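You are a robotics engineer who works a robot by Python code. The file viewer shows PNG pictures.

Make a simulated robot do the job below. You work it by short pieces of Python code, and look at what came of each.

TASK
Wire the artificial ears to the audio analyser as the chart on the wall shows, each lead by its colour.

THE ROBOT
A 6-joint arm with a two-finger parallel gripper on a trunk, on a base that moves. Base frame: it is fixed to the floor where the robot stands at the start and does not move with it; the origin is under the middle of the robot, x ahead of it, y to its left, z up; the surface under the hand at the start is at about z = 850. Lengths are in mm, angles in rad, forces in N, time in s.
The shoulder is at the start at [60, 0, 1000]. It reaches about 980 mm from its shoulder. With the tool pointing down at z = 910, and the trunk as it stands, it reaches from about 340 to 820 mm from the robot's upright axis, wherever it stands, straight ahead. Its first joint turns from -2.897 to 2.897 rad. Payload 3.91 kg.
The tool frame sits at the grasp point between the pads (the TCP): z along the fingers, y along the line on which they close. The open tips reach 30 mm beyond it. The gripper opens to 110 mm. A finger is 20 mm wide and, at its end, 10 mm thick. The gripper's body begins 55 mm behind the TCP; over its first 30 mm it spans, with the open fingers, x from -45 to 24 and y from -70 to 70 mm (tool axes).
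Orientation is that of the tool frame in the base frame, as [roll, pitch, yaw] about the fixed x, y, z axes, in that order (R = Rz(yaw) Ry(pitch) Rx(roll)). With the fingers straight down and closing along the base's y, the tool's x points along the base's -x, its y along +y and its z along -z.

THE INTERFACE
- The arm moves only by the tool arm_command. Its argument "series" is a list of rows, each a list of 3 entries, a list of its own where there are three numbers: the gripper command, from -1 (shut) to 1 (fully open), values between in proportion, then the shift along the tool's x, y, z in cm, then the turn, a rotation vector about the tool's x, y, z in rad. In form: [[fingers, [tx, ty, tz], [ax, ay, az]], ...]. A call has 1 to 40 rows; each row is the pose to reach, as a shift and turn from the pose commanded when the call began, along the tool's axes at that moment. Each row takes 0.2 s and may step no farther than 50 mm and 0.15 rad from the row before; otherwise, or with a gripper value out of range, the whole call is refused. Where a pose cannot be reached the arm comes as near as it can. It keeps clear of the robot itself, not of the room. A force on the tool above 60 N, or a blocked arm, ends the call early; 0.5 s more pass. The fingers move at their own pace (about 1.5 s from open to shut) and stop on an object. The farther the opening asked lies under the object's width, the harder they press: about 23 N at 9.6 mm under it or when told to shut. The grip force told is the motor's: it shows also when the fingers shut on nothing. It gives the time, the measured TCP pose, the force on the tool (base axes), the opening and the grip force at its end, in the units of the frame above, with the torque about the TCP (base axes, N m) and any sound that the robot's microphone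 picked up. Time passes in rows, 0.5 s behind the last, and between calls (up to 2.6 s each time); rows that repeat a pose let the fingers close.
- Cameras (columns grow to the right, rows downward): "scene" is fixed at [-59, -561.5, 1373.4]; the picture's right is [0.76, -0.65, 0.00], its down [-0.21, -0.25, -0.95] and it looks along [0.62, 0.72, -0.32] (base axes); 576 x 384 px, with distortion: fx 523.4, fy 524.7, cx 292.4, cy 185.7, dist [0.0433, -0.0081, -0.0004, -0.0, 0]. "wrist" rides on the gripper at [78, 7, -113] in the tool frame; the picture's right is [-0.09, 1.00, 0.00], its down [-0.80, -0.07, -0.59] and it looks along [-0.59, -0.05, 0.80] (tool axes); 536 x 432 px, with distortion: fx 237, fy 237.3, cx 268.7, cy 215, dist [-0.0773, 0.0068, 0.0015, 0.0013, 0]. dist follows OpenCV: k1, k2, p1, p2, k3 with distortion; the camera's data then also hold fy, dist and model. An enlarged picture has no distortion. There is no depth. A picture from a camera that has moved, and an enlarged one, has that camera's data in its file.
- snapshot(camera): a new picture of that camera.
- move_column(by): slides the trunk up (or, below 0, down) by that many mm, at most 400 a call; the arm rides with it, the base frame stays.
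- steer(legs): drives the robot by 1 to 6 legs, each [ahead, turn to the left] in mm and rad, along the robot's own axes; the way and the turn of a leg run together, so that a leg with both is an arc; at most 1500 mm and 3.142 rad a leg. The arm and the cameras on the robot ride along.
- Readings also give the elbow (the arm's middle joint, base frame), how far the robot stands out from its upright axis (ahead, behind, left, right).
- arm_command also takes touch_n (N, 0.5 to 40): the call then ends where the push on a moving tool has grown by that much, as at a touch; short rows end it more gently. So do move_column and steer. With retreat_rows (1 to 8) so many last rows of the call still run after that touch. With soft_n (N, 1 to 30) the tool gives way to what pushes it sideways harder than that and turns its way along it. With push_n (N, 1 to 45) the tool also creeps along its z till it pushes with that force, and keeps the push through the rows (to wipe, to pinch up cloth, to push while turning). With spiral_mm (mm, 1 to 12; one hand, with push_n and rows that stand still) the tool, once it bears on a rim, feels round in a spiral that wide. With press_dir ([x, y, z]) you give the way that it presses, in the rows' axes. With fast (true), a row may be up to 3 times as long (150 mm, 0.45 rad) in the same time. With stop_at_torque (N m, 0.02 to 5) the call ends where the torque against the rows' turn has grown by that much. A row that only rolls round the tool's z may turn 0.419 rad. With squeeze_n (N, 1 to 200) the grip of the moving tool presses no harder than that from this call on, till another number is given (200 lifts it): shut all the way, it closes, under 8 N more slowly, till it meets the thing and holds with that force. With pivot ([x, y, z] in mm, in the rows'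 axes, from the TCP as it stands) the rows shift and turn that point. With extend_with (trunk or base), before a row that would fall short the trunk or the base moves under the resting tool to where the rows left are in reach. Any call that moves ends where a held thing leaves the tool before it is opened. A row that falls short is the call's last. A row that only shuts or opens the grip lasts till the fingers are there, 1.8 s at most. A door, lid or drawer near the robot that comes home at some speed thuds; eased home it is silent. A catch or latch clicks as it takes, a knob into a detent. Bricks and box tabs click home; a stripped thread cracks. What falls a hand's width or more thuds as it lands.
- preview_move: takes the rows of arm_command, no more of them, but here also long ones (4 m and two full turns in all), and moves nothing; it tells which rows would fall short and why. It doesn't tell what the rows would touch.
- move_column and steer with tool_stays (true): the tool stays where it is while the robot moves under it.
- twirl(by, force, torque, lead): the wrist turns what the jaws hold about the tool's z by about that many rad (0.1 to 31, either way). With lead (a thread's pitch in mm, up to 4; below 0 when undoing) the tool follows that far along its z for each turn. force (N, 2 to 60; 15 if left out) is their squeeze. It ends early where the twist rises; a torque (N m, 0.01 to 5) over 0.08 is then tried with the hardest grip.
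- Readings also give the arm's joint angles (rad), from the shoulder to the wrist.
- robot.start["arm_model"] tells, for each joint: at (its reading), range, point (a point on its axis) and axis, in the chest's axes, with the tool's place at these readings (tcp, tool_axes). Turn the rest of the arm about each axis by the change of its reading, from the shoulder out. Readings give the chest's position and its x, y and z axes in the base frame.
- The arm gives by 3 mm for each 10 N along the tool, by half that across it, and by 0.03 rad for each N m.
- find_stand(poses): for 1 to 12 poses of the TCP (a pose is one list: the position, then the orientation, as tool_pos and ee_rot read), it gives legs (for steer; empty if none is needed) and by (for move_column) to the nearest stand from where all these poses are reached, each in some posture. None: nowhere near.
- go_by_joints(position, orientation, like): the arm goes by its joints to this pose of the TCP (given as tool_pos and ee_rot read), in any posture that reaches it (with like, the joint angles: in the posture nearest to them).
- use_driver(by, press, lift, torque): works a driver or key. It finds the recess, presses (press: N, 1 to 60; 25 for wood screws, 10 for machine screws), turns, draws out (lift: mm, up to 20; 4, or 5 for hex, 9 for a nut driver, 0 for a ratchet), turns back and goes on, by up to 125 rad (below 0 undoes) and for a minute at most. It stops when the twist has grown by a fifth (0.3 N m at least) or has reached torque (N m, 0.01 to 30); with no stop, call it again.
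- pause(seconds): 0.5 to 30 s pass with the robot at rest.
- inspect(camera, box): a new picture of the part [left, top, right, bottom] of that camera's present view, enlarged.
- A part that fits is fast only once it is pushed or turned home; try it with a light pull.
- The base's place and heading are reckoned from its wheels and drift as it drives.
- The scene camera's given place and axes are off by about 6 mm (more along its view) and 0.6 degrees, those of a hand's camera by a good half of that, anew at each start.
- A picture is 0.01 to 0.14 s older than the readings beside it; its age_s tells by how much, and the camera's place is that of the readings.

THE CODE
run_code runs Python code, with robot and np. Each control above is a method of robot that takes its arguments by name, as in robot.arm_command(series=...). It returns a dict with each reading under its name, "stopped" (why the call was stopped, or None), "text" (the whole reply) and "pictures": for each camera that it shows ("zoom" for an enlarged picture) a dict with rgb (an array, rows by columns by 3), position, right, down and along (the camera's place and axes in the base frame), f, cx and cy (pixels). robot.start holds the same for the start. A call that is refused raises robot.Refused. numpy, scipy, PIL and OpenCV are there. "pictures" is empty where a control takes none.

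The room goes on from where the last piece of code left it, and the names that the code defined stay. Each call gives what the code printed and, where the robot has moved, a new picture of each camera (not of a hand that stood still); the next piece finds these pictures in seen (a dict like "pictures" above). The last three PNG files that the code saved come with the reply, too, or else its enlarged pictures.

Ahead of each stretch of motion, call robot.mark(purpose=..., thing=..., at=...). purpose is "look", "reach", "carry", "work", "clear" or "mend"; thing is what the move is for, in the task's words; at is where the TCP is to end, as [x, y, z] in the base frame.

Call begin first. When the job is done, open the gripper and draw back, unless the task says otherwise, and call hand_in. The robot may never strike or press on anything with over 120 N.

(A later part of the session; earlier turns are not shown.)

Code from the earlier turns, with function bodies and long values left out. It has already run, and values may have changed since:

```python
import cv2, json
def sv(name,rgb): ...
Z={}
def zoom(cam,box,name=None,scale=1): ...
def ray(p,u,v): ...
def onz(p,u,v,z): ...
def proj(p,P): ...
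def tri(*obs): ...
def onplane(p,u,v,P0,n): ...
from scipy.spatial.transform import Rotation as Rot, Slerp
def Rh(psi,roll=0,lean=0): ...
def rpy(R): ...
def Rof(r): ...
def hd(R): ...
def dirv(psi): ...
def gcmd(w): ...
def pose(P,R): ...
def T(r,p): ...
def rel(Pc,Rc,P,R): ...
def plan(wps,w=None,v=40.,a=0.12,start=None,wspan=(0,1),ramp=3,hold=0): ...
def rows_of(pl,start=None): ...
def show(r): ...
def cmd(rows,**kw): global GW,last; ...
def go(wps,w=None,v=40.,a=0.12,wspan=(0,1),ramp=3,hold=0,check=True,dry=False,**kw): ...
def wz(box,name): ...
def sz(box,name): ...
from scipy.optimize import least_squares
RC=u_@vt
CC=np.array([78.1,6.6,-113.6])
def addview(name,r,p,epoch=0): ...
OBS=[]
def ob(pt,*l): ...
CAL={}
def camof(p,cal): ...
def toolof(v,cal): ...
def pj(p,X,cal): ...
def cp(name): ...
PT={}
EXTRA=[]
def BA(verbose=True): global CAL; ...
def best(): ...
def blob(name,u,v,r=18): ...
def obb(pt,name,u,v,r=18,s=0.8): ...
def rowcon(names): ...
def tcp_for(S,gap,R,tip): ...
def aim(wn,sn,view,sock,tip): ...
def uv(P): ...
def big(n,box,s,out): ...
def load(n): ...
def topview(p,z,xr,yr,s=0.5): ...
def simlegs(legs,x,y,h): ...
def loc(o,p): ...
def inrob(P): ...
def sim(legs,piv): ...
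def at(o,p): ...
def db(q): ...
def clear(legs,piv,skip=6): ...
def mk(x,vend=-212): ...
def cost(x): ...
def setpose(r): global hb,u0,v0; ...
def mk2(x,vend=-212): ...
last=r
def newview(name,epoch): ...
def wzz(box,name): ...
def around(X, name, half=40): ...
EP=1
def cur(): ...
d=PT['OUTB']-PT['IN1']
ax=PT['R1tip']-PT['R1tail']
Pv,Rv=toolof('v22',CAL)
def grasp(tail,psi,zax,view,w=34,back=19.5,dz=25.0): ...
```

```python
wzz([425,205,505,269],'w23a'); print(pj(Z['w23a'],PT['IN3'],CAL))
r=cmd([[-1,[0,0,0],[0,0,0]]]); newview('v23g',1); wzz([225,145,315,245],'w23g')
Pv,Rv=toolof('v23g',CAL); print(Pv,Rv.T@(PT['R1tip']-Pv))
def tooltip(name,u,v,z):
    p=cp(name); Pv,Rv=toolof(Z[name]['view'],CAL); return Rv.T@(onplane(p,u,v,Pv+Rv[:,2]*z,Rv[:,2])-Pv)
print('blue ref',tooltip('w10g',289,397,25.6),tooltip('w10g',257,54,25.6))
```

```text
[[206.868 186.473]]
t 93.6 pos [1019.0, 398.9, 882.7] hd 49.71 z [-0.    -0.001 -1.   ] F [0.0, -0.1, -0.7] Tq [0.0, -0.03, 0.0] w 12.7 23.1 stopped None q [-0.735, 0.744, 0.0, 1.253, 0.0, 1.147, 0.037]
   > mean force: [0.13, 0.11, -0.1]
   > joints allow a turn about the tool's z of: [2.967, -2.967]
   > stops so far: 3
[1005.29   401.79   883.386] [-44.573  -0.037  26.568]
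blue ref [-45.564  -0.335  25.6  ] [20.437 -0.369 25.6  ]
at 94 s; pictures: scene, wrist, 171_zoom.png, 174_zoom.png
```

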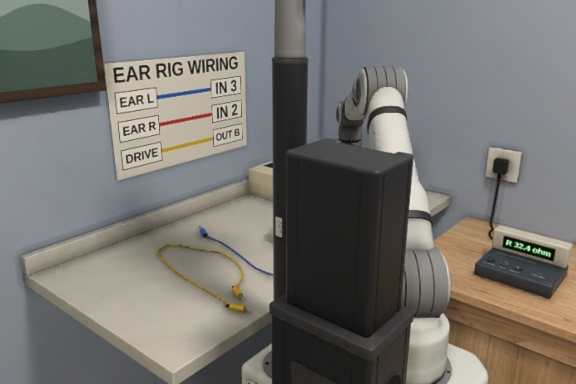

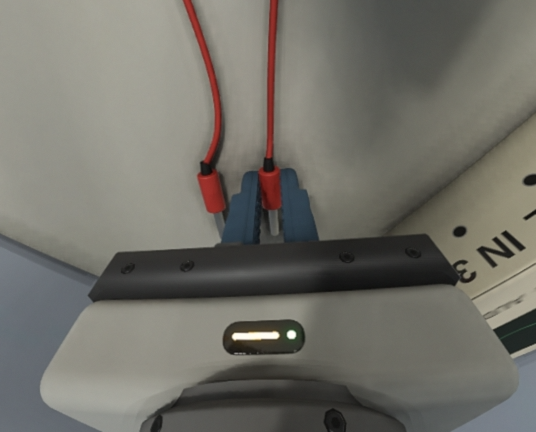

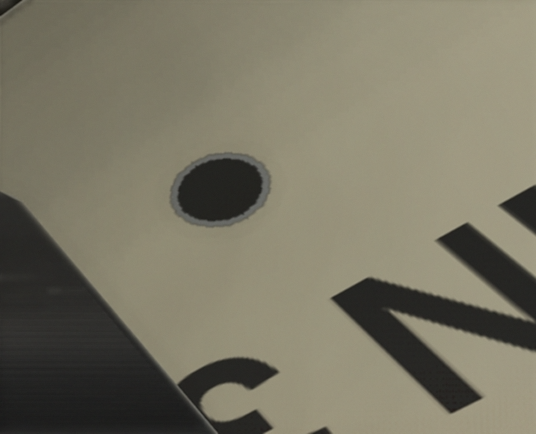

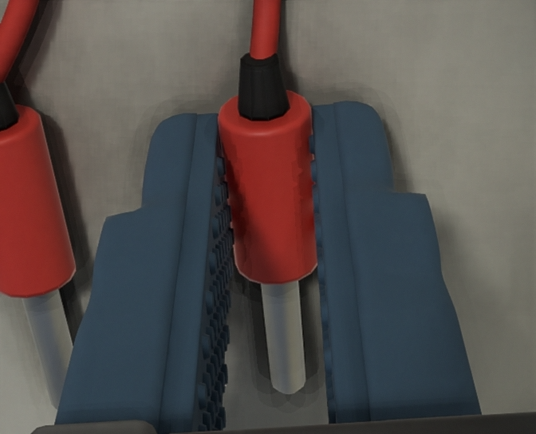

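```python
obb('IN3','w23a',220,189,60,1.5); ob('R1tip',('w23',287,390,2.5)); ob('R1tail',('w23',258,62,2.5))
BA(['IN2','IN3','R1tip','R1tail'])
Pv,Rv=toolof('v23',CAL); print(Pv,Rv.T@(PT['R1tip']-Pv),Rv.T@(PT['R1tail']-Pv))
Ri=Rh(99.0); n_=dirv(99.0); TIP=np.array([-44.6,-0.3,25.7])
G=tcp_for(PT['IN2'],5,Ri,TIP); print(G)
robot.mark(purpose="carry",thing="red plug to IN 2",at=(G+[13,-2,0]).tolist())
st=(Pv,Rv)
pl=plan([(Pv+[-6,0,22],Rh(55)),(G-n_*22+[22,0,4],Rh(94)),(G-n_*8,Ri),(G,Ri)],v=28,start=st,ramp=3,hold=2)
r=cmd(rows_of(pl,st))
newview('v24',1); wzz([240,185,310,250],'w24')
```

```text
R1tip w3a [-2.723  1.852]
   OUTA w10a [2.082 0.189]
cost 27.891148146753885 142
s [ 1.148 -1.39   3.9  ] [-0.385  0.649 -0.135] +- [1.75  1.82  1.665] [0.075 0.098 0.086]
w [ 0.046 -0.978 -0.776] [ 0.268 -0.022 -0.223] +- [0.384 0.277 0.545] [0.085 0.088 0.076]
fing [0.071 0.256 0.027] [] +- [0.137 0.149 0.296] []
e1 [-13.439   2.316   0.366] [0.052] +- [1.096 1.032 0.69 ] [0.155]
IN2 [885.915 488.172 889.053] [1.033 1.1   0.766]
IN3 [931.387 495.436 889.041] [1.088 1.159 0.764]
R1tail [992.93  387.364 856.826] [1.174 1.17  0.734]
R1tip [1033.496  435.39   856.841] [1.308 1.33  0.741]
[1005.167  402.35   882.   ] [-43.552  -0.476  25.101] [19.313 -0.255 25.2  ]
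[893.378 439.136 914.753]
t 96.7 pos [906.3, 438.0, 915.8] hd 98.81 z [ 0.     0.001 -1.   ] F [0.1, 0.2, 1.0] Tq [0.02, 0.0, 0.03] w 12.7 23.1 stopped None q [-0.915, 0.634, 0.0, 1.358, 0.0, 1.147, -0.637]
   > mean force: [-0.11, 0.29, -0.54]
   > joints allow a turn about the tool's z of: [3.491, -2.269]
   > stops so far: 3
at 97 s; pictures: scene, wrist, 178_zoom.png
```

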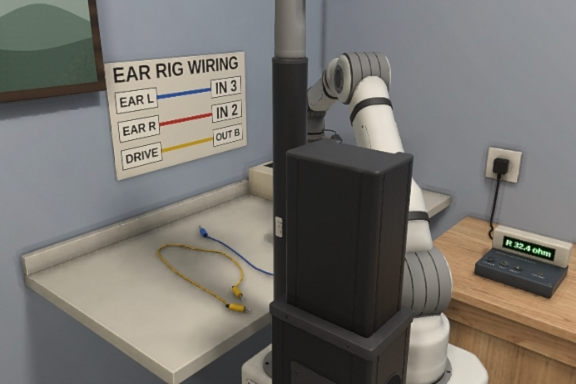

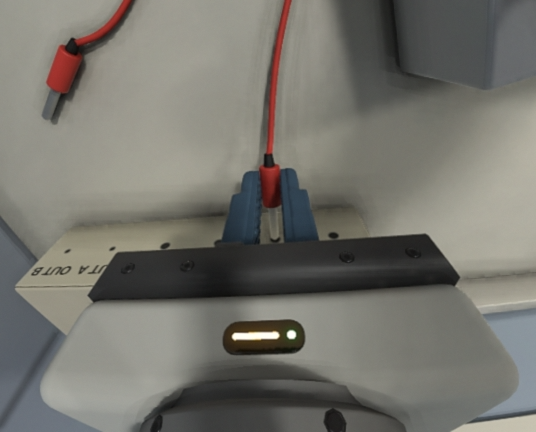

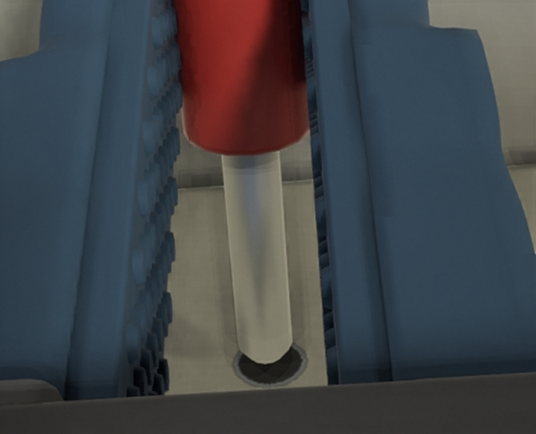

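```python
wzz([225,145,315,245],'w24g'); sv('a.png',np.concatenate([Z['w23g']['rgb'][:,150:400],Z['w24g']['rgb'][:,150:400]],1).repeat(2,0).repeat(2,1))
wzz([130,215,240,265],'w24s'); sv('b.png',Z['w24s']['rgb']); wzz([30,20,110,130],'w24r'); sv('c.png',Z['w24r']['rgb'])
```

```text
at 97 s; pictures: a.png, b.png, c.png
```

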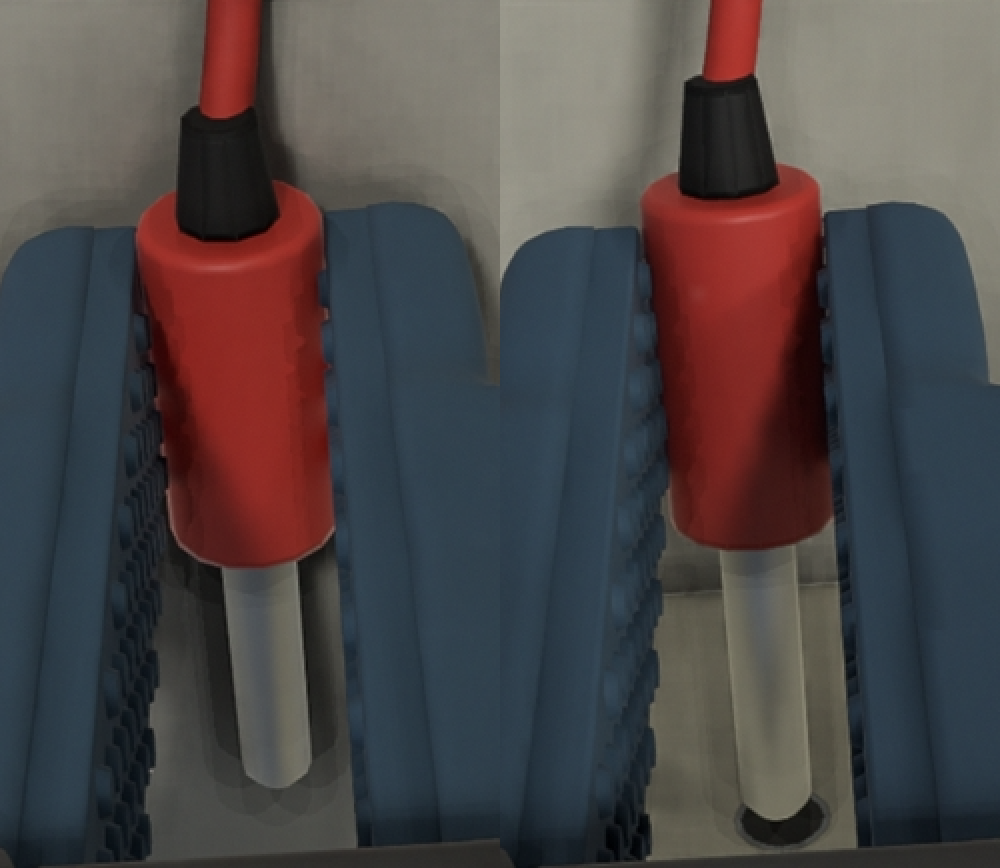

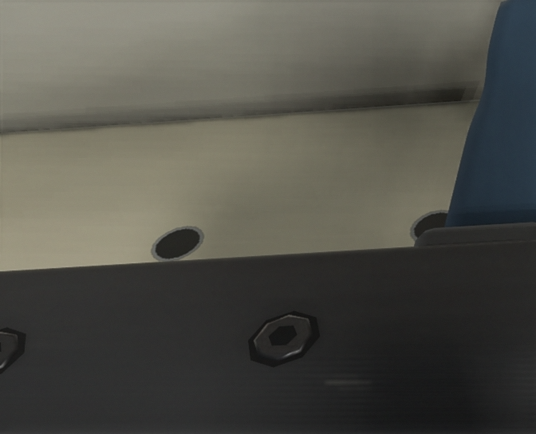

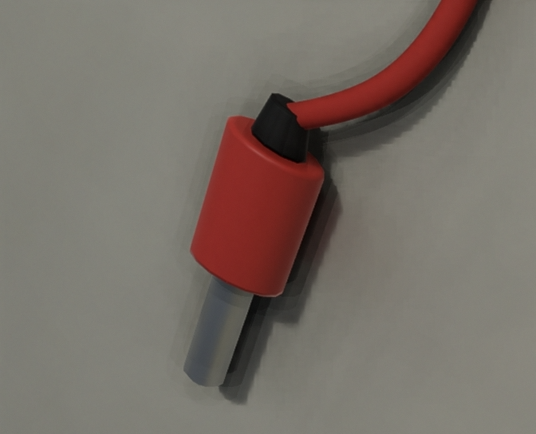

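```python
def toolcam(name):
    p=dict(Z[name]); Rm=RC@Rot.from_rotvec(CAL['w'][3:]).as_matrix(); p.update(position=CC+CAL['w'][:3],right=Rm[:,0],down=Rm[:,1],along=Rm[:,2]); return p
pc=toolcam('w24g')
MP=np.array([[20,0,2.5],[12,0,-6.3],[12,0,6.5],[-16,0,-6.7],[-44,0,-1.0]])
def rowsof(q,MP=MP):
    R=Rot.from_euler('y',q[2],degrees=True).as_matrix(); return proj(pc,MP@R.T+[q[0],-0.3,q[1]])[:,1]
b=np.array([108,268,180,568,788])/2; a_=np.array([76,222,163,549,820])/2
m0=rowsof([0,25.3,0]); print(m0,b)
s=least_squares(lambda q:np.r_[rowsof(q)-m0-(a_-b),(q[0]-0)/10,(q[1]-25.3)/10],[0,25.3,0]); print(s.x,s.fun)
R=Rot.from_euler('y',s.x[2],degrees=True).as_matrix(); print('tip',np.array([-44.5,0,0])@R.T+[s.x[0],-0.3,s.x[1]],'tail',np.array([20,0,0])@R.T+[s.x[0],-0.3,s.x[1]])
def widths(name,rows_):
    im=Z[name]['rgb'].astype(float); red=(im[...,0]-im[...,1]>35)&(im[...,0]>1.6*im[...,1])
    return [int(red[r_,200:340].sum()) for r_ in rows_]
print(widths('w23g',range(120,280,20)),widths('w24g',range(100,270,20)))
old=Z['w24g']['rgb'].astype(float); wzz([225,145,315,245],'w24h'); print(np.abs(old-Z['w24h']['rgb']).mean())
```

```text
[ 50.766 127.576  89.952 287.491 395.44 ] [ 54. 134.  90. 284. 394.]
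[ 1.283 26.471 -9.989] [ 0.461 -1.118  0.13   1.113 -0.573  0.128  0.117]
tip [-42.542  -0.3    18.753] tail [20.98 -0.3  29.94]
[93, 87, 85, 85, 84, 82, 78, 80] [89, 86, 78, 71, 65, 60, 54, 65, 73]
2.7360547492949996
at 97 s; pictures: 183_zoom.png
```

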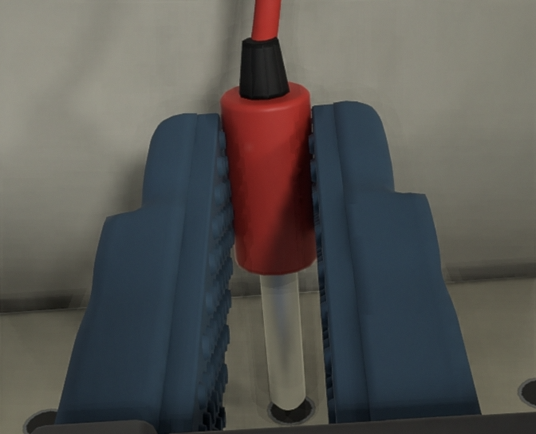

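```python
wzz([50,225,130,275],'w24o'); print(pj(Z['w24o'],np.array([PT['OUTA'],PT['OUTB']]),CAL))
for k in ('OUTA','OUTB'):
    u,v=pj(Z['w24o'],PT[k],CAL)[0]; g=Z['w24o']['rgb'].astype(float).mean(2); g=cv2.GaussianBlur(g,(0,0),3); sub=g[int(v)-22:int(v)+22,int(u)-22:int(u)+22]; j,i=np.unravel_index(sub.argmin(),sub.shape); obb(k,'w24o',int(u)-22+i,int(v)-22+j,26,1.2); print(OBS[-1])
ob('IN2',('w24',270.5,364,1.5),('w24s',177,243,1.2)[:0] or ('w24g',290,412,1.5)); ob('IN4',('w24s',177,243,1.2))
BA(['IN2','IN3','OUTB'])
Pv,Rv=toolof('v24',CAL); print('socket in tool',Rv.T@(PT['IN2']-Pv))
TIP=np.array([-42.5,-0.3,18.8]); Rl=Rh(99,0,10); print('plug axis',Rl@Rot.from_euler('y',-10,degrees=True).as_matrix()@[-1,0,0])
G=PT['IN2']-n_*4-Rl@TIP; print(G,G-Pv)
robot.mark(purpose="mend",thing="red plug, levelled before IN 2",at=(G+[13,-2,0]).tolist())
st=(Pv,Rv); pl=plan([(G,Rl)],v=10,a=0.06,start=st,ramp=1,hold=2); r=cmd(rows_of(pl,st))
newview('v25',1); wzz([225,145,315,245],'w25g'); wzz([240,185,310,250],'w25')
```

```text
[[435.974 199.011]
 [139.957 217.975]]
('OUTA', 'w24o', np.float64(423.6597471683622), np.float64(203.14754558324017), 1.2)
('OUTB', 'w24o', np.float64(127.00288788883199), np.float64(221.90986351019967), 1.2)
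   IN4 w24s [-1.209  1.346]
cost 34.78266474513721 152
s [ 1.772 -1.682  3.595] [-0.37   0.612 -0.147] +- [1.728 1.798 1.653] [0.074 0.096 0.086]
w [ 0.041 -1.146 -0.779] [ 0.272  0.033 -0.244] +- [0.365 0.261 0.531] [0.083 0.083 0.073]
fing [0.066 0.254 0.023] [] +- [0.137 0.146 0.296] []
e1 [-13.307   2.865  -0.191] [0.175] +- [1.059 0.978 0.646] [0.131]
IN2 [885.586 488.372 889.264] [1.002 1.088 0.754]
IN3 [931.036 495.649 889.237] [1.059 1.142 0.753]
OUTB [1068.909  517.414  889.278] [1.381 1.374 0.757]
socket in tool [-49.138  -0.224  25.971]
plug axis [-0.156  0.988  0.   ]
[891.953 446.259 915.158] [-1.035  6.486 -0.039]
t 97.9 pos [904.5, 444.0, 914.5] hd 98.64 z [ 0.026 -0.176 -0.984] F [0.1, -0.3, -0.3] Tq [-0.02, 0.02, 0.01] w 12.7 23.3 stopped None q [-0.955, 0.731, 0.0, 1.192, -0.103, 1.367, -0.569]
   > mean force: [0.5, -0.03, -0.02]
   > joints allow a turn about the tool's z of: [3.491, -2.443]
   > stops so far: 3
at 98 s; pictures: scene, wrist, 184_zoom.png, 187_zoom.png, 188_zoom.png
```

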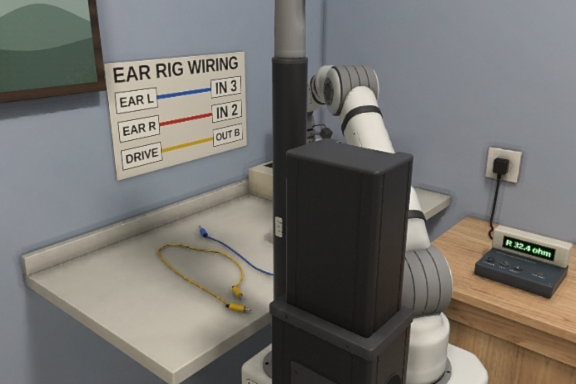

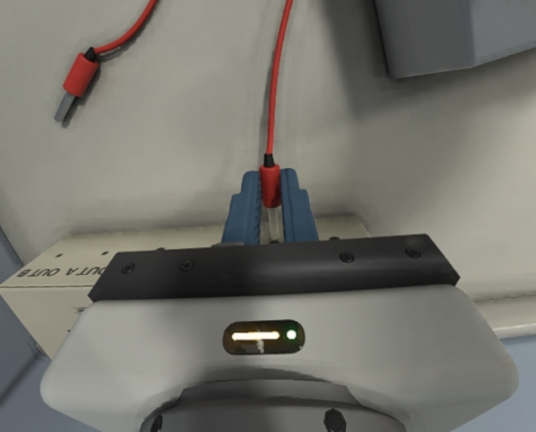

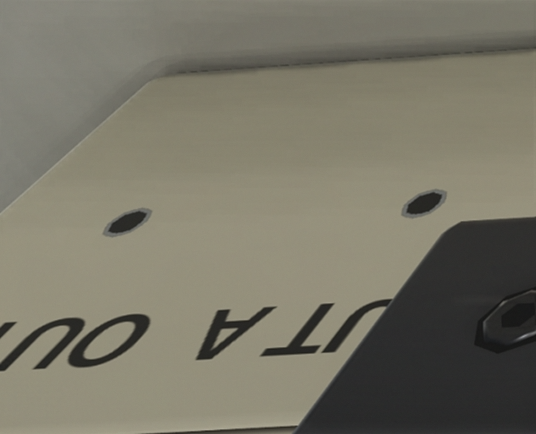

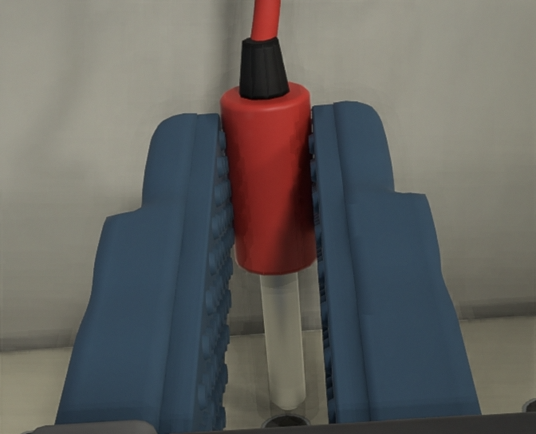

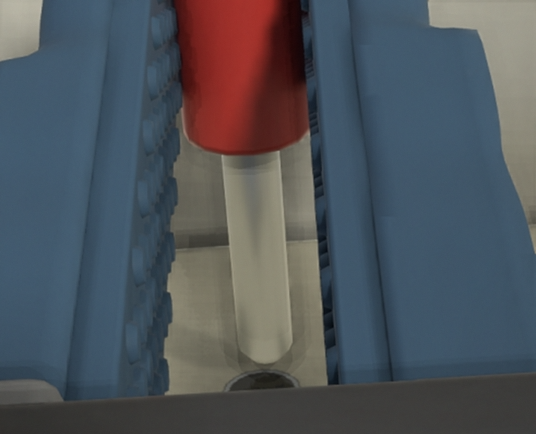

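```python
robot.mark(purpose="work",thing="red plug into IN 2",at=(np.array(last['tool_pos'])+n_*33).tolist())
Pv,Rv=toolof('v25',CAL); Ppre=cur()[0]
dn=Rv.T@n_
r=cmd([[-1,((dn*x+[0,-0.45,0])/10).tolist(),[0,0,0]] for x in (1.5,3.5,6,9,13,17,20,22)],touch_n=7)
print('moved',(cur()[0]-Ppre)@n_)
newview('v26',1); wzz([225,145,315,245],'w26g')
```

```text
t 99.3 pos [905.6, 446.5, 916.4] hd 98.64 z [ 0.026 -0.174 -0.984] F [0.4, -1.6, 0.2] Tq [-0.04, 0.0, 0.01] w 12.7 23.0 stopped stopped in row 4: the force on the tool changed by as much as was asked; the commanded pose now lies on the row's line, as far along as the tool got q [-0.955, 0.738, 0.0, 1.176, -0.101, 1.375, -0.571]
   > joints allow a turn about the tool's z of: [3.491, -2.443]
   > stops so far: 3
   > stopped in row 4: the force on the tool changed by as much as was asked; the commanded pose now lies on the row's line, as far along as the tool got
moved 2.301632407250986
at 99 s; pictures: scene, wrist, 192_zoom.png
```

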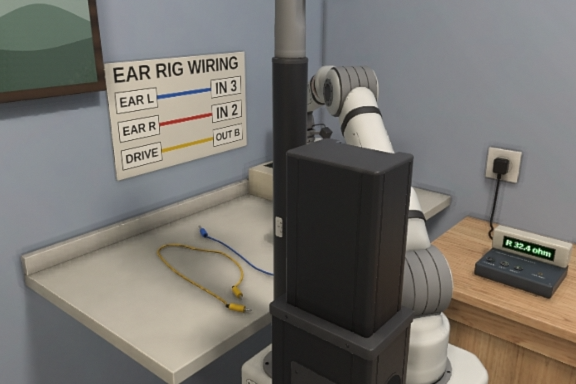

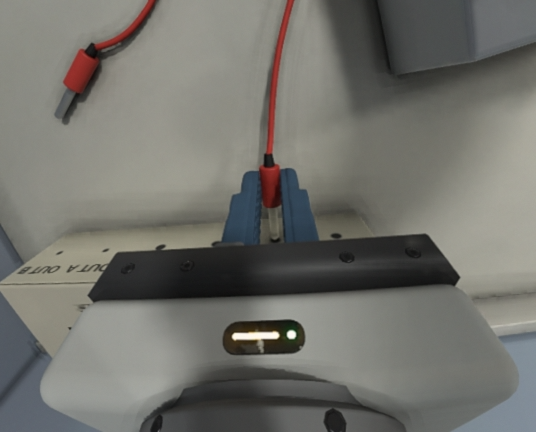

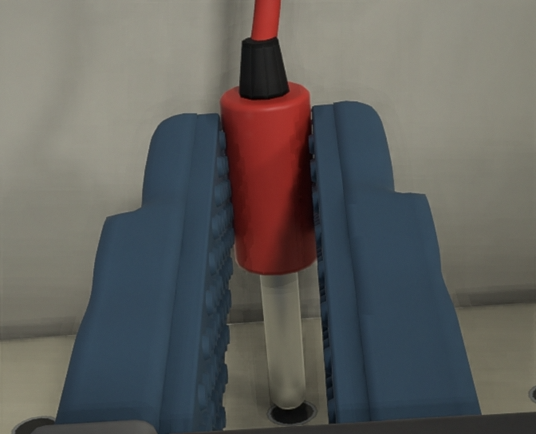

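```python
wzz([256,222,296,254],'w26'); Pv,Rv=toolof('v26',CAL); print(Rv.T@(PT['IN2']-Pv),pj(Z['w26'],np.array([PT['IN2'],PT['IN2']+[0,0,3.2],PT['IN2']-n_*1]),CAL),pj(Z['w26'],Pv+Rv@TIP,CAL))
im=Z['w26']['rgb'].astype(float); sv('a.png',np.clip((im/255)**0.7*330,0,255))
im=cv2.resize(Z['w11']['rgb'][290:410,200:340],None,fx=4,fy=4,interpolation=cv2.INTER_CUBIC).astype(float); sv('b.png',np.clip((im/255)**0.7*330,0,255))
```

```text
[-44.076  -0.029  19.394] [[258.045 248.954]
 [258.511 278.722]
 [256.811 234.459]] [[251.782 236.133]]
at 99 s; pictures: a.png, b.png
```

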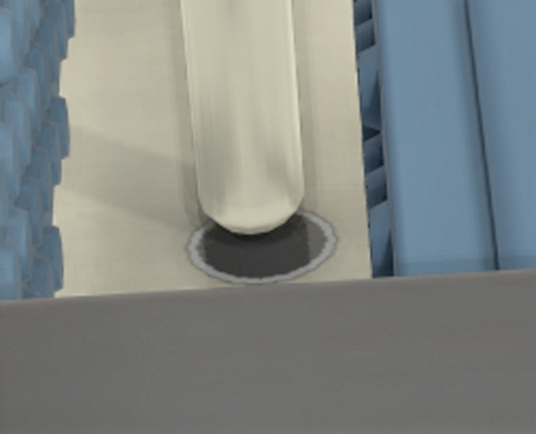

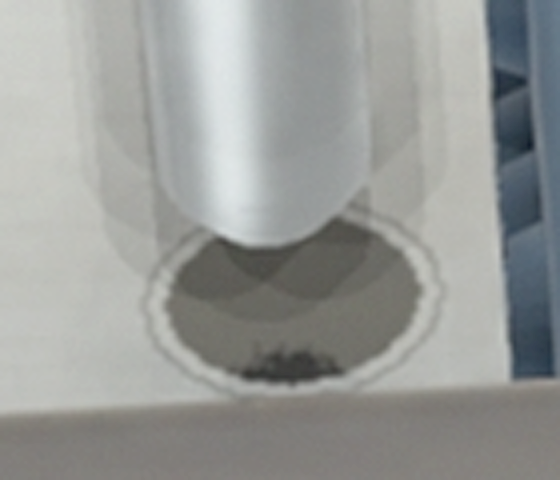

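```python
robot.mark(purpose="work",thing="red plug into IN 2",at=(np.array(last['tool_pos'])+n_*30).tolist())
Ppre=cur()[0]; dn=Rv.T@n_; up=Rv.T@np.array([0,0,1.]); c=up*2.2+[0,0.6,0]
seq=[dn*-1.5+c*0.3,dn*-1.5+c,dn*-1+c]+[dn*x+c for x in (0.5,2,4,7,10,13,16,18)]
r=cmd([[-1,(s_/10).tolist(),[0,0,0]] for s_ in seq],touch_n=7)
print('moved',(cur()[0]-Ppre)@n_,(cur()[0]-Ppre)[2])
newview('v27',1); wzz([225,145,315,245],'w27g')
```

```text
t 102.0 pos [902.3, 458.5, 919.0] hd 98.70 z [ 0.025 -0.168 -0.985] F [0.0, 4.6, -0.4] Tq [0.11, 0.02, 0.01] w 12.7 23.0 stopped stopped in row 11: the force on the tool changed by as much as was asked; the commanded pose now lies on the row's line, as far along as the tool got q [-0.965, 0.764, 0.0, 1.122, -0.094, 1.398, -0.562]
   > joints allow a turn about the tool's z of: [3.491, -2.443]
   > stops so far: 3
   > stopped in row 11: the force on the tool changed by as much as was asked; the commanded pose now lies on the row's line, as far along as the tool got
moved 12.364226847163128 2.6000000000000227
at 102 s; pictures: scene, wrist, 197_zoom.png
```

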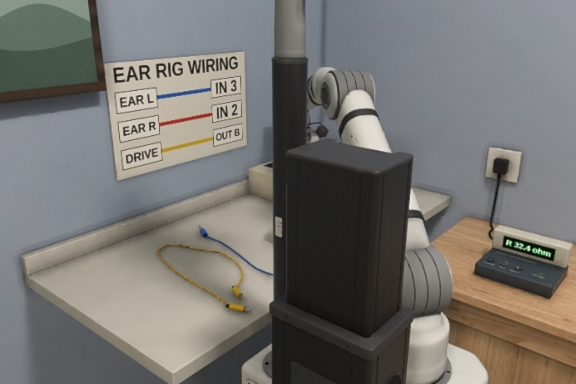

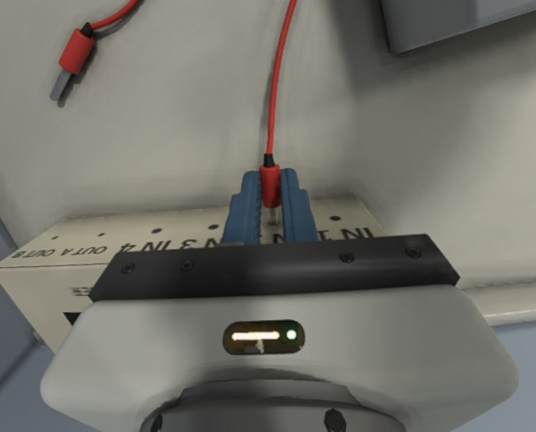

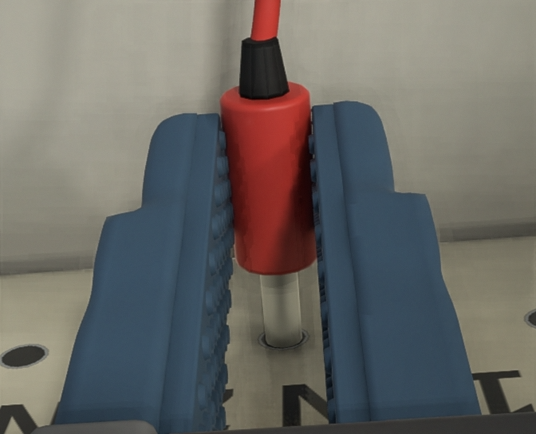

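```python
Pv,Rv=toolof('v27',CAL); print('socket',Rv.T@(PT['IN2']-Pv))
Ri=Rh(99.0); cen=Pv+Rv@[0,0,28]; gapc=(PT['IN2']-cen)@n_; print('centre from face',gapc, cen[2])
G=PT['IN2']-n_*(gapc+1.5)+[0,0,22.5]; G+=Ri[:,1]*((cen-G)@Ri[:,1]); print(G,G-Pv)
robot.mark(purpose="mend",thing="red plug in IN 2, gripped anew upright",at=(G+[13,-2,0]).tolist())
st=(Pv,Rv); rows=[[gcmd(24),(dn*0.2).tolist(),[0,0,0]]]*3
GW=24; pl=plan([(G,Ri)],v=10,a=0.07,start=st,ramp=1,hold=1); rows+=rows_of(pl,st); rows+=[[-1]+rows[-1][1:]]*2
r=cmd(rows)
newview('v28',1); wzz([225,145,315,245],'w28g')
```

```text
socket [-32.27   -0.82   24.509]
centre from face 32.389677966346305 891.3348080634003
[890.    454.759 911.764] [ 0.955 -6.208 -7.16 ]
t 104.6 pos [904.2, 451.0, 912.3] hd 98.75 z [ 0.    -0.005 -1.   ] F [0.4, -0.7, 0.7] Tq [-0.03, 0.0, 0.0] w 12.7 23.1 stopped None q [-0.929, 0.674, 0.0, 1.299, -0.002, 1.175, -0.623]
   > mean force: [-0.14, 0.05, 0.23]
   > joints allow a turn about the tool's z of: [3.491, -2.269]
   > stops so far: 3
at 105 s; pictures: scene, wrist, 201_zoom.png
```

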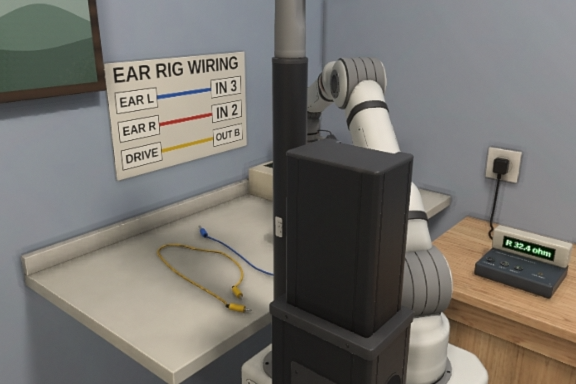

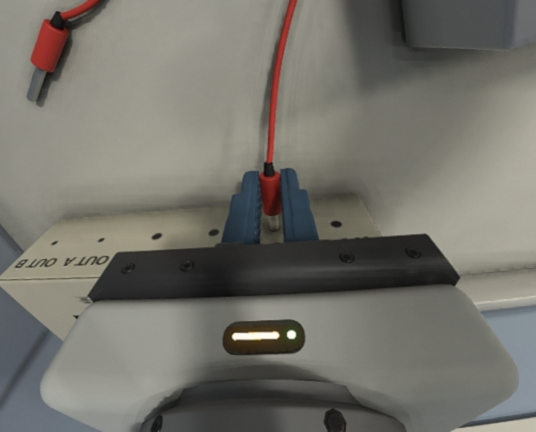

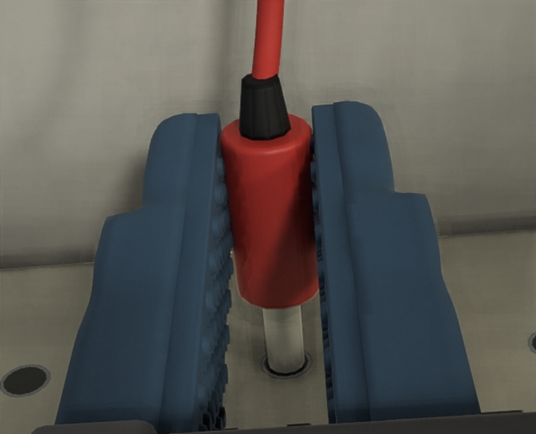

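```python
print('socket',tooltip('w28g',286,364,22.8),'shoulder top',tooltip('w28g',278,308,22.8-6.8))
robot.mark(purpose="work",thing="red plug home into IN 2",at=(np.array(last['tool_pos'])+n_*16).tolist())
Ppre=cur()[0]
r=cmd([[-1,[-x/10,0,0],[0,0,0]] for x in (3,7,11,15,18,20,22,23.5,24.5)],touch_n=22)
print('moved',(cur()[0]-Ppre)@n_,'F',np.array(r['wrist_force'])@n_)
newview('v29',1); wzz([225,145,315,245],'w29g')
```

```text
socket [-35.392  -0.197  22.8  ] shoulder top [-18.158  -0.373  16.   ]
t 106.7 pos [901.8, 467.5, 912.1] hd 98.70 z [-0.002 -0.023 -1.   ] F [1.6, -20.6, 3.9] Tq [-0.4, -0.03, 0.08] w 12.7 23.6 stopped None q [-0.948, 0.726, 0.0, 1.208, -0.009, 1.23, -0.602]
   > joints allow a turn about the tool's z of: [3.491, -2.269]
   > heard: snap
   > stops so far: 3
moved 16.672864783448887 F -20.596674960324208
at 107 s; pictures: scene, wrist, 205_zoom.png
```

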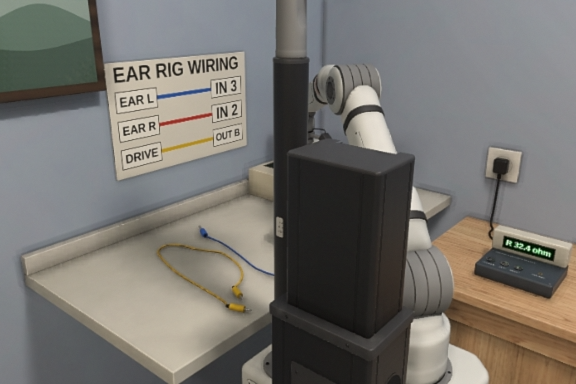

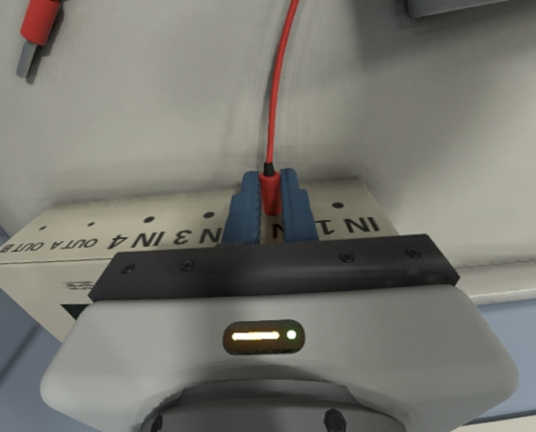

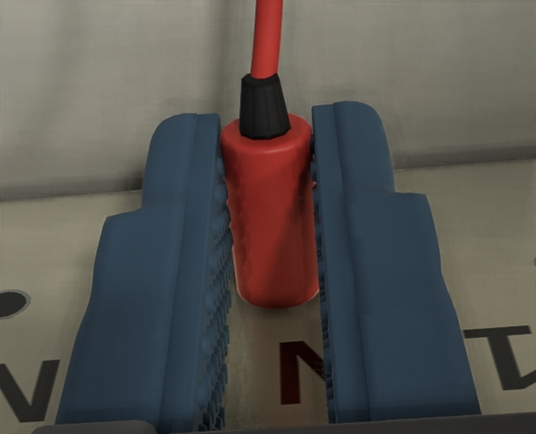

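```python
def pullcheck(back,thing,n):
    robot.mark(purpose="work",thing=thing+", light pull to check",at=last['tool_pos'])
    P=cur()[0]; r=cmd([[-1,[x/10,0,0],[0,0,0]] for x in (back*0.4,back*0.8,back,back,back)])
    print('moved',(cur()[0]-P)@n,'pull',np.array(r['wrist_force'])@n)
pullcheck(9.0,"red plug in IN 2",n_)
wzz([225,145,315,245],'w30g')
print(onz(cp('w24r'),284,105,856.8),onz(cp('w24r'),203,378,856.8),PT['R2tail'],PT['R2tip'])
```

```text
t 107.7 pos [901.7, 467.1, 911.6] hd 98.75 z [ 0.002 -0.006 -1.   ] F [1.5, 1.8, 2.3] Tq [-0.1, -0.05, -0.02] w 12.7 23.4 stopped None q [-0.944, 0.709, 0.0, 1.236, -0.003, 1.203, -0.606]
   > mean force: [1.54, 2.27, 2.34]
   > joints allow a turn about the tool's z of: [3.491, -2.269]
   > stops so far: 3
moved -0.379921527610014 pull 1.5431873155109017
[1024.043  360.73   856.8  ] [1063.945  410.141  856.8  ] [1023.093  361.645  856.926] [1063.192  410.22   856.966]
at 108 s; pictures: scene, wrist, 208_zoom.png
```

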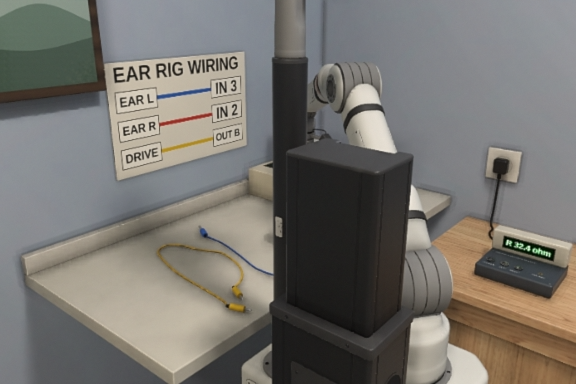

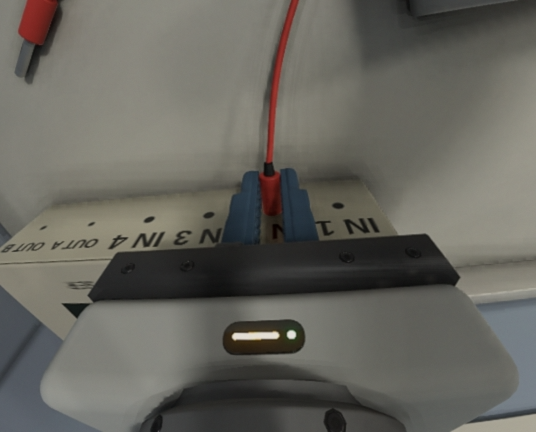

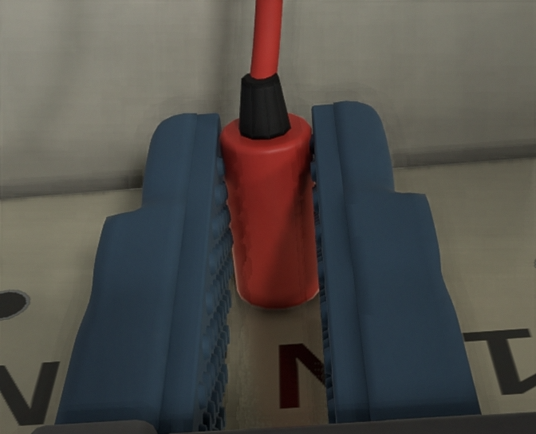

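```python
robot.mark(purpose="clear",thing="red plug in IN 2",at=(np.array(last['tool_pos'])+[0,0,40]).tolist())
r=cmd([[gcmd(30),[-0.07,0,0],[0,0,0]]]*3)
psi=51.0; tail=np.array([1023.6,361.2,856.9]); G=tail+19.5*dirv(psi); G[2]=856.9+23.6
robot.mark(purpose="reach",thing="red lead's other plug",at=(G+[13,-2,0]).tolist())
P,R=cur()
r=go([(P+[1,-5,32],Rh(98)),([975,415,960],Rh(70)),(G+[0,0,38],Rh(psi))],w=34,v=32)
newview('v31',1); wzz([215,115,325,215],'w31')
```

```text
t 108.9 pos [902.4, 468.5, 911.1] hd 98.75 z [ 0.002 -0.006 -1.   ] F [0.0, -0.6, -0.4] Tq [0.04, -0.02, -0.02] w 30.1 0.1 stopped None q [-0.944, 0.71, 0.0, 1.234, -0.003, 1.203, -0.606]
   > mean force: [0.48, -0.18, -0.22]
   > joints allow a turn about the tool's z of: [3.491, -2.269]
   > stops so far: 3
t 111.8 pos [1048.3, 373.7, 917.1] hd 51.08 z [-0.004  0.004 -1.   ] F [1.5, 0.0, -0.3] Tq [-0.01, -0.01, 0.01] w 34.0 0.1 stopped None q [-0.67, 0.709, 0.0, 1.22, 0.005, 1.213, -0.051]
   > joints allow a turn about the tool's z of: [2.967, -2.967]
   > stops so far: 3
at 112 s; pictures: scene, wrist, 214_zoom.png
```

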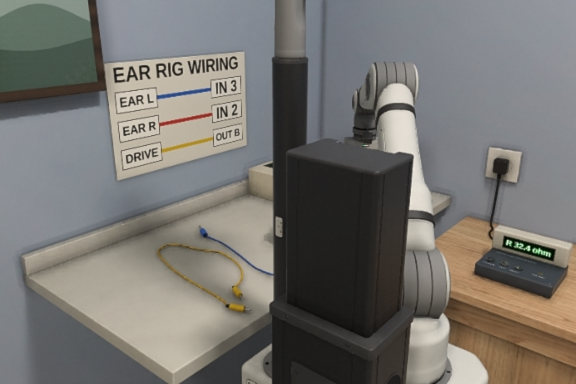

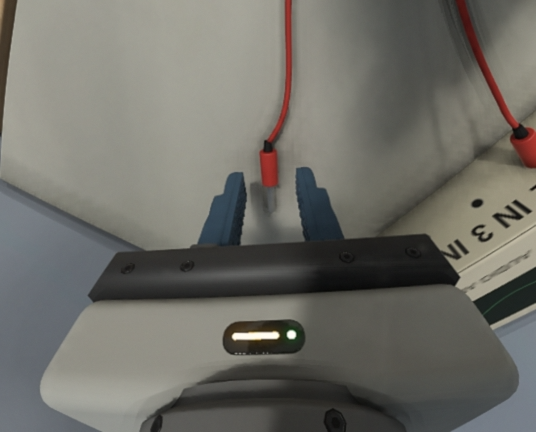

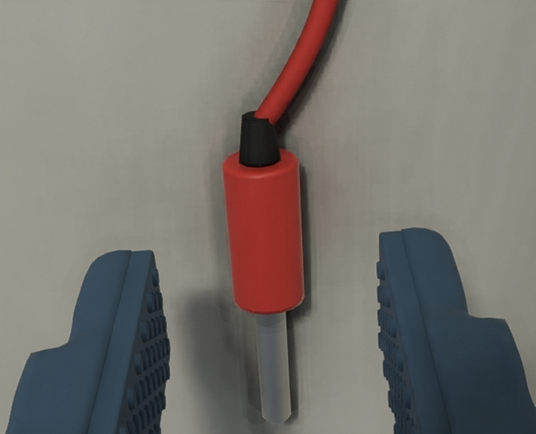

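```python
p=cp('w31'); tl=onz(p,257,117,856.9); tp=onz(p,277,418,856.9); ax=tp-tl; psi=np.degrees(np.arctan2(ax[1],ax[0])); print(tl,tp,psi,np.linalg.norm(ax))
def grasp2(tail,psi,zax,view,back=19.5,dz=23.3):
    G=np.array(tail,float)+back*dirv(psi); G[2]=zax+dz; st=toolof(view,CAL)
    pl=plan([(G,Rh(psi))],v=14,start=st,ramp=2,hold=1)
    return cmd(rows_of(pl,st))
r=grasp2(tl,psi,856.9,'v31')
newview('v32',1); wzz([225,145,315,245],'w32'); print(toolof('v32',CAL)[0])
if abs(r['wrist_force'][2])<4:
    r=cmd([[-1,[0,0,0],[0,0,0]]]); newview('v32g',1); wzz([225,145,315,245],'w32g')
```

```text
[1023.233  360.693  856.9  ] [1064.701  410.072  856.9  ] 49.97680581673094 64.48203409758058
t 113.2 pos [1050.4, 372.3, 881.5] hd 49.59 z [ 0.005 -0.    -1.   ] F [0.2, -0.8, -0.6] Tq [0.0, 0.0, 0.0] w 34.0 0.0 stopped None q [-0.672, 0.74, 0.0, 1.262, -0.003, 1.138, -0.019]
   > joints allow a turn about the tool's z of: [2.967, -2.967]
   > stops so far: 3
[1036.586  375.782  881.36 ]
t 114.0 pos [1050.7, 372.6, 881.0] hd 49.59 z [ 0.003 -0.002 -1.   ] F [-0.2, 0.0, -0.2] Tq [-0.03, -0.03, 0.02] w 12.6 22.3 stopped None q [-0.672, 0.742, 0.0, 1.262, -0.003, 1.138, -0.021]
   > mean force: [-0.36, 0.17, -0.06]
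   > joints allow a turn about the tool's z of: [2.967, -2.967]
   > stops so far: 3
at 114 s; pictures: scene, wrist, 218_zoom.png, 221_zoom.png
```

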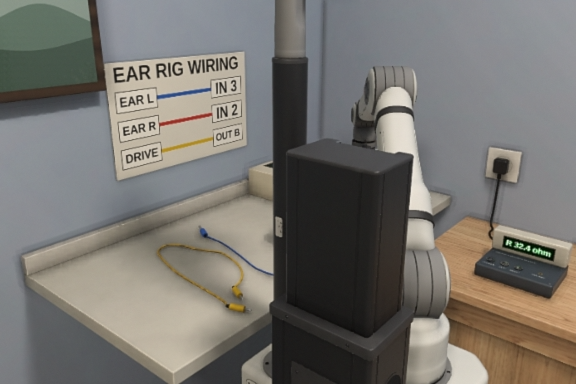

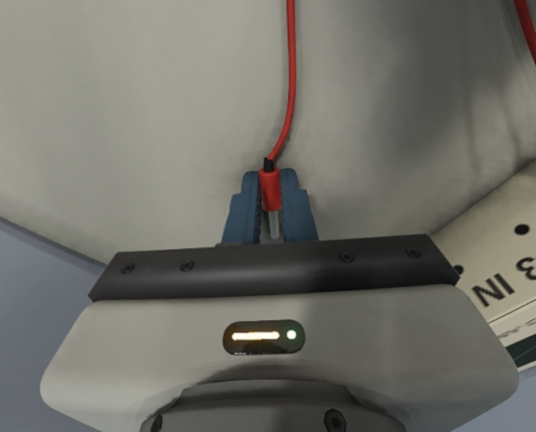

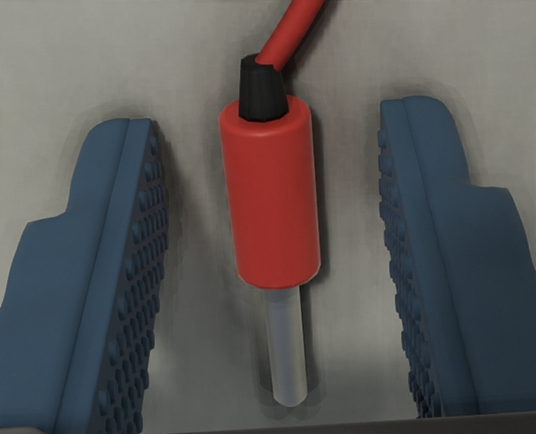

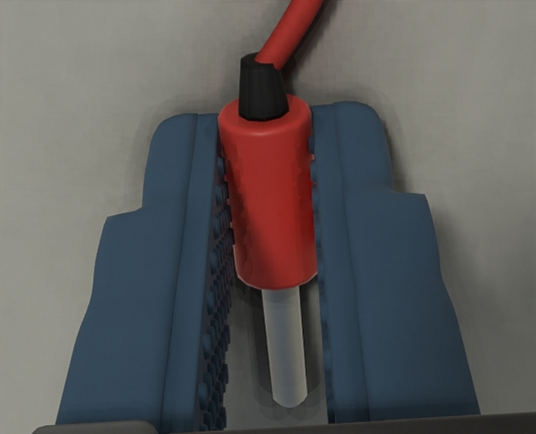

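```python
Pv,Rv=toolof('v32g',CAL); zt=(Pv[2]+toolof('v32',CAL)[0][2])/2-856.9; print(zt); TIP=tooltip('w32g',290,402,zt); print(TIP,tooltip('w32g',257,60,zt))
Ri=Rh(115.1); n_=dirv(115.1); G=tcp_for(PT['EARR'],6,Ri,TIP); print(G)
robot.mark(purpose="carry",thing="red plug to EAR R",at=(G+[13,-2,0]).tolist())
st=(Pv,Rv)
pl=plan([(Pv+[-5,-7,28],Rh(52)),([950,255,935],Rh(82)),(G-n_*28+[14,6,6],Rh(110)),(G-n_*8,Ri),(G,Ri)],v=28,start=st,ramp=3,hold=2)
rows=rows_of(pl,st); print(len(rows),robot.preview_move(series=rows)['text']); r=cmd(rows)
newview('v33',1); wzz([225,145,315,245],'w33g'); wzz([256,222,296,254],'w33'); wzz([300,195,420,255],'w33s')
```

```text
24.18760366440381
[-45.499  -0.159  24.188] [20.098 -0.429 24.188]
[848.86  196.871 913.128]
17 every row is in reach
t 117.6 pos [861.5, 193.1, 913.3] hd 114.97 z [-0.002  0.005 -1.   ] F [-0.1, -0.3, -0.1] Tq [-0.03, 0.03, -0.02] w 12.6 23.0 stopped None q [-0.719, 0.119, 0.0, 2.161, 0.009, 0.86, -1.122]
   > mean force: [-0.16, -0.02, -0.27]
   > joints allow a turn about the tool's z of: [4.014, -1.745]
   > stops so far: 3
at 118 s; pictures: scene, wrist, 226_zoom.png, 227_zoom.png, 228_zoom.png
```

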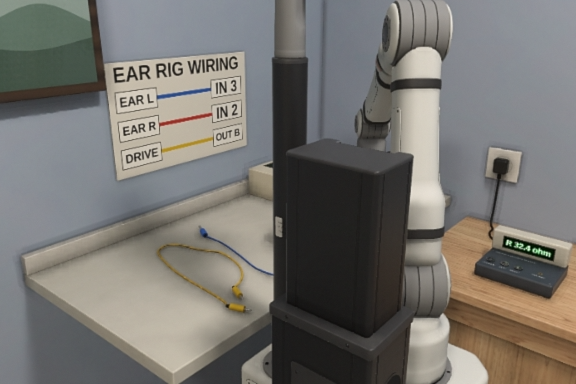

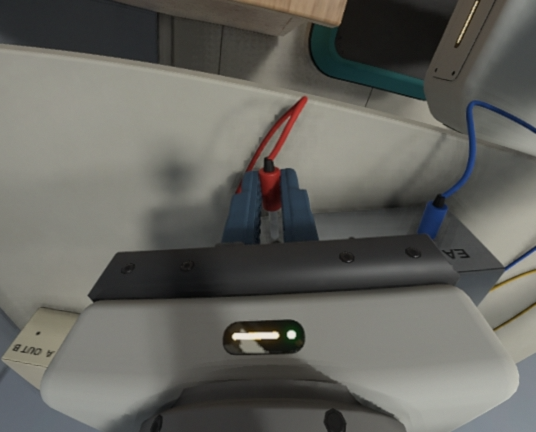

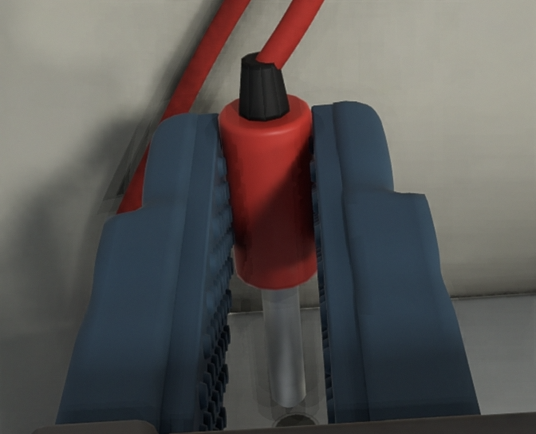

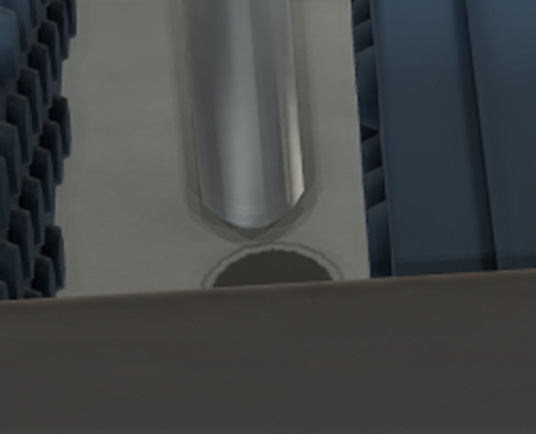

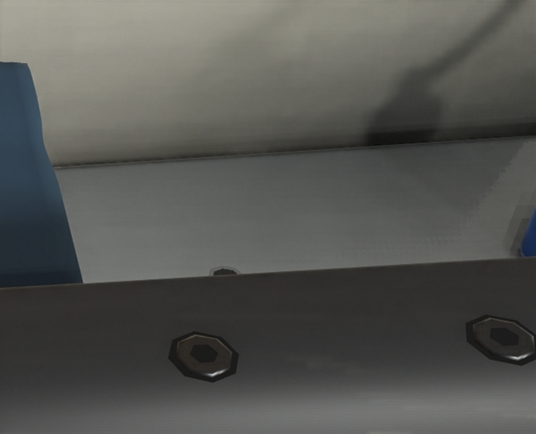

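```python
Pv,Rv=toolof('v33',CAL); print(Pv,'BA socket',Rv.T@(PT['EARR']-Pv),pj(Z['w33'],PT['EARR'],CAL))
for name,uvs in [('w33s',[(60,167),(330,149),(530,136)]),('w33g',[(232,313),(325,307),(500,294)]),('w10',[(20,313),(268,295),(520,275)])]:
    print(name,[round(float((onz(cp(name),*q,850)-PT['EARR'])@n_),1) for q in uvs])
for off in (-1,0,1): print(off,Rv.T@(onplane(cp('w33'),272,284,PT['EARR']+n_*off,n_)-Pv))
print(TIP, tooltip('w33',252,216,TIP[2]))
```

```text
[848.606 195.723 913.287] BA socket [-52.319  -0.964  24.581] [[250.183 291.755]]
w33s [1.6, 1.4, 1.4]
w33g [1.7, 1.7, 1.2]
w10 [1.2, 1.3, 0.7]
-1 [-51.324   0.435  24.092]
0 [-52.319   0.397  25.156]
1 [-53.314   0.358  26.221]
[-45.499  -0.159  24.188] [-45.757  -0.408  24.188]
at 118 s; pictures: none, as the robot has not moved
```

```python
def insert(gap,pin,cy,cz,n,thing,over=8.0,enter=7):
    robot.mark(purpose="work",thing=thing,at=(np.array(last['tool_pos'])+n*(gap+pin)).tolist())
    P=cur()[0]
    xs=[gap*0.3,gap*0.65,gap,gap+2,gap+4.5,gap+enter]
    r=cmd([[-1,[-x/10,cy/10,cz/10],[0,0,0]] for x in xs],touch_n=7)
    m=(cur()[0]-P)@n; print('moved',m)
    if m<gap+3.0: print('did not enter'); return False
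    done=gap+enter if r['stopped'] is None else m
    left=gap+pin-done; tot=left+over
    xs=list(np.arange(3,left,4.))+[left+over*f for f in (0.1,0.4,0.65,0.85,1)]
    r=cmd([[-1,[-x/10,0,0],[0,0,0]] for x in xs],touch_n=23)
    print('moved',(cur()[0]-P)@n,'F',np.array(r['wrist_force'])@n); return True
insert(6.7,29.3,0.8,0.7,n_,"red plug into EAR R",over=7.5)
newview('v34',1); wzz([225,145,315,245],'w34g')
```

```text
t 119.2 pos [854.8, 204.2, 913.7] hd 115.08 z [-0.004  0.005 -1.   ] F [-0.4, -2.2, 2.3] Tq [0.02, 0.09, 0.01] w 12.6 22.8 stopped None q [-0.75, 0.133, 0.0, 2.143, 0.01, 0.864, -1.094]
   > joints allow a turn about the tool's z of: [4.014, -1.92]
   > stops so far: 3
moved 12.889751843081989
t 121.4 pos [844.6, 226.1, 913.3] hd 115.08 z [ 0.004 -0.006 -1.   ] F [10.7, -19.1, 3.4] Tq [-0.4, -0.22, -0.02] w 12.7 22.6 stopped None q [-0.812, 0.161, 0.0, 2.105, -0.009, 0.881, -1.018]
   > joints allow a turn about the tool's z of: [4.014, -1.92]
   > heard: snap
   > stops so far: 3
moved 37.04859252814865 F -21.835297884488444
at 121 s; pictures: scene, wrist, 233_zoom.png
```

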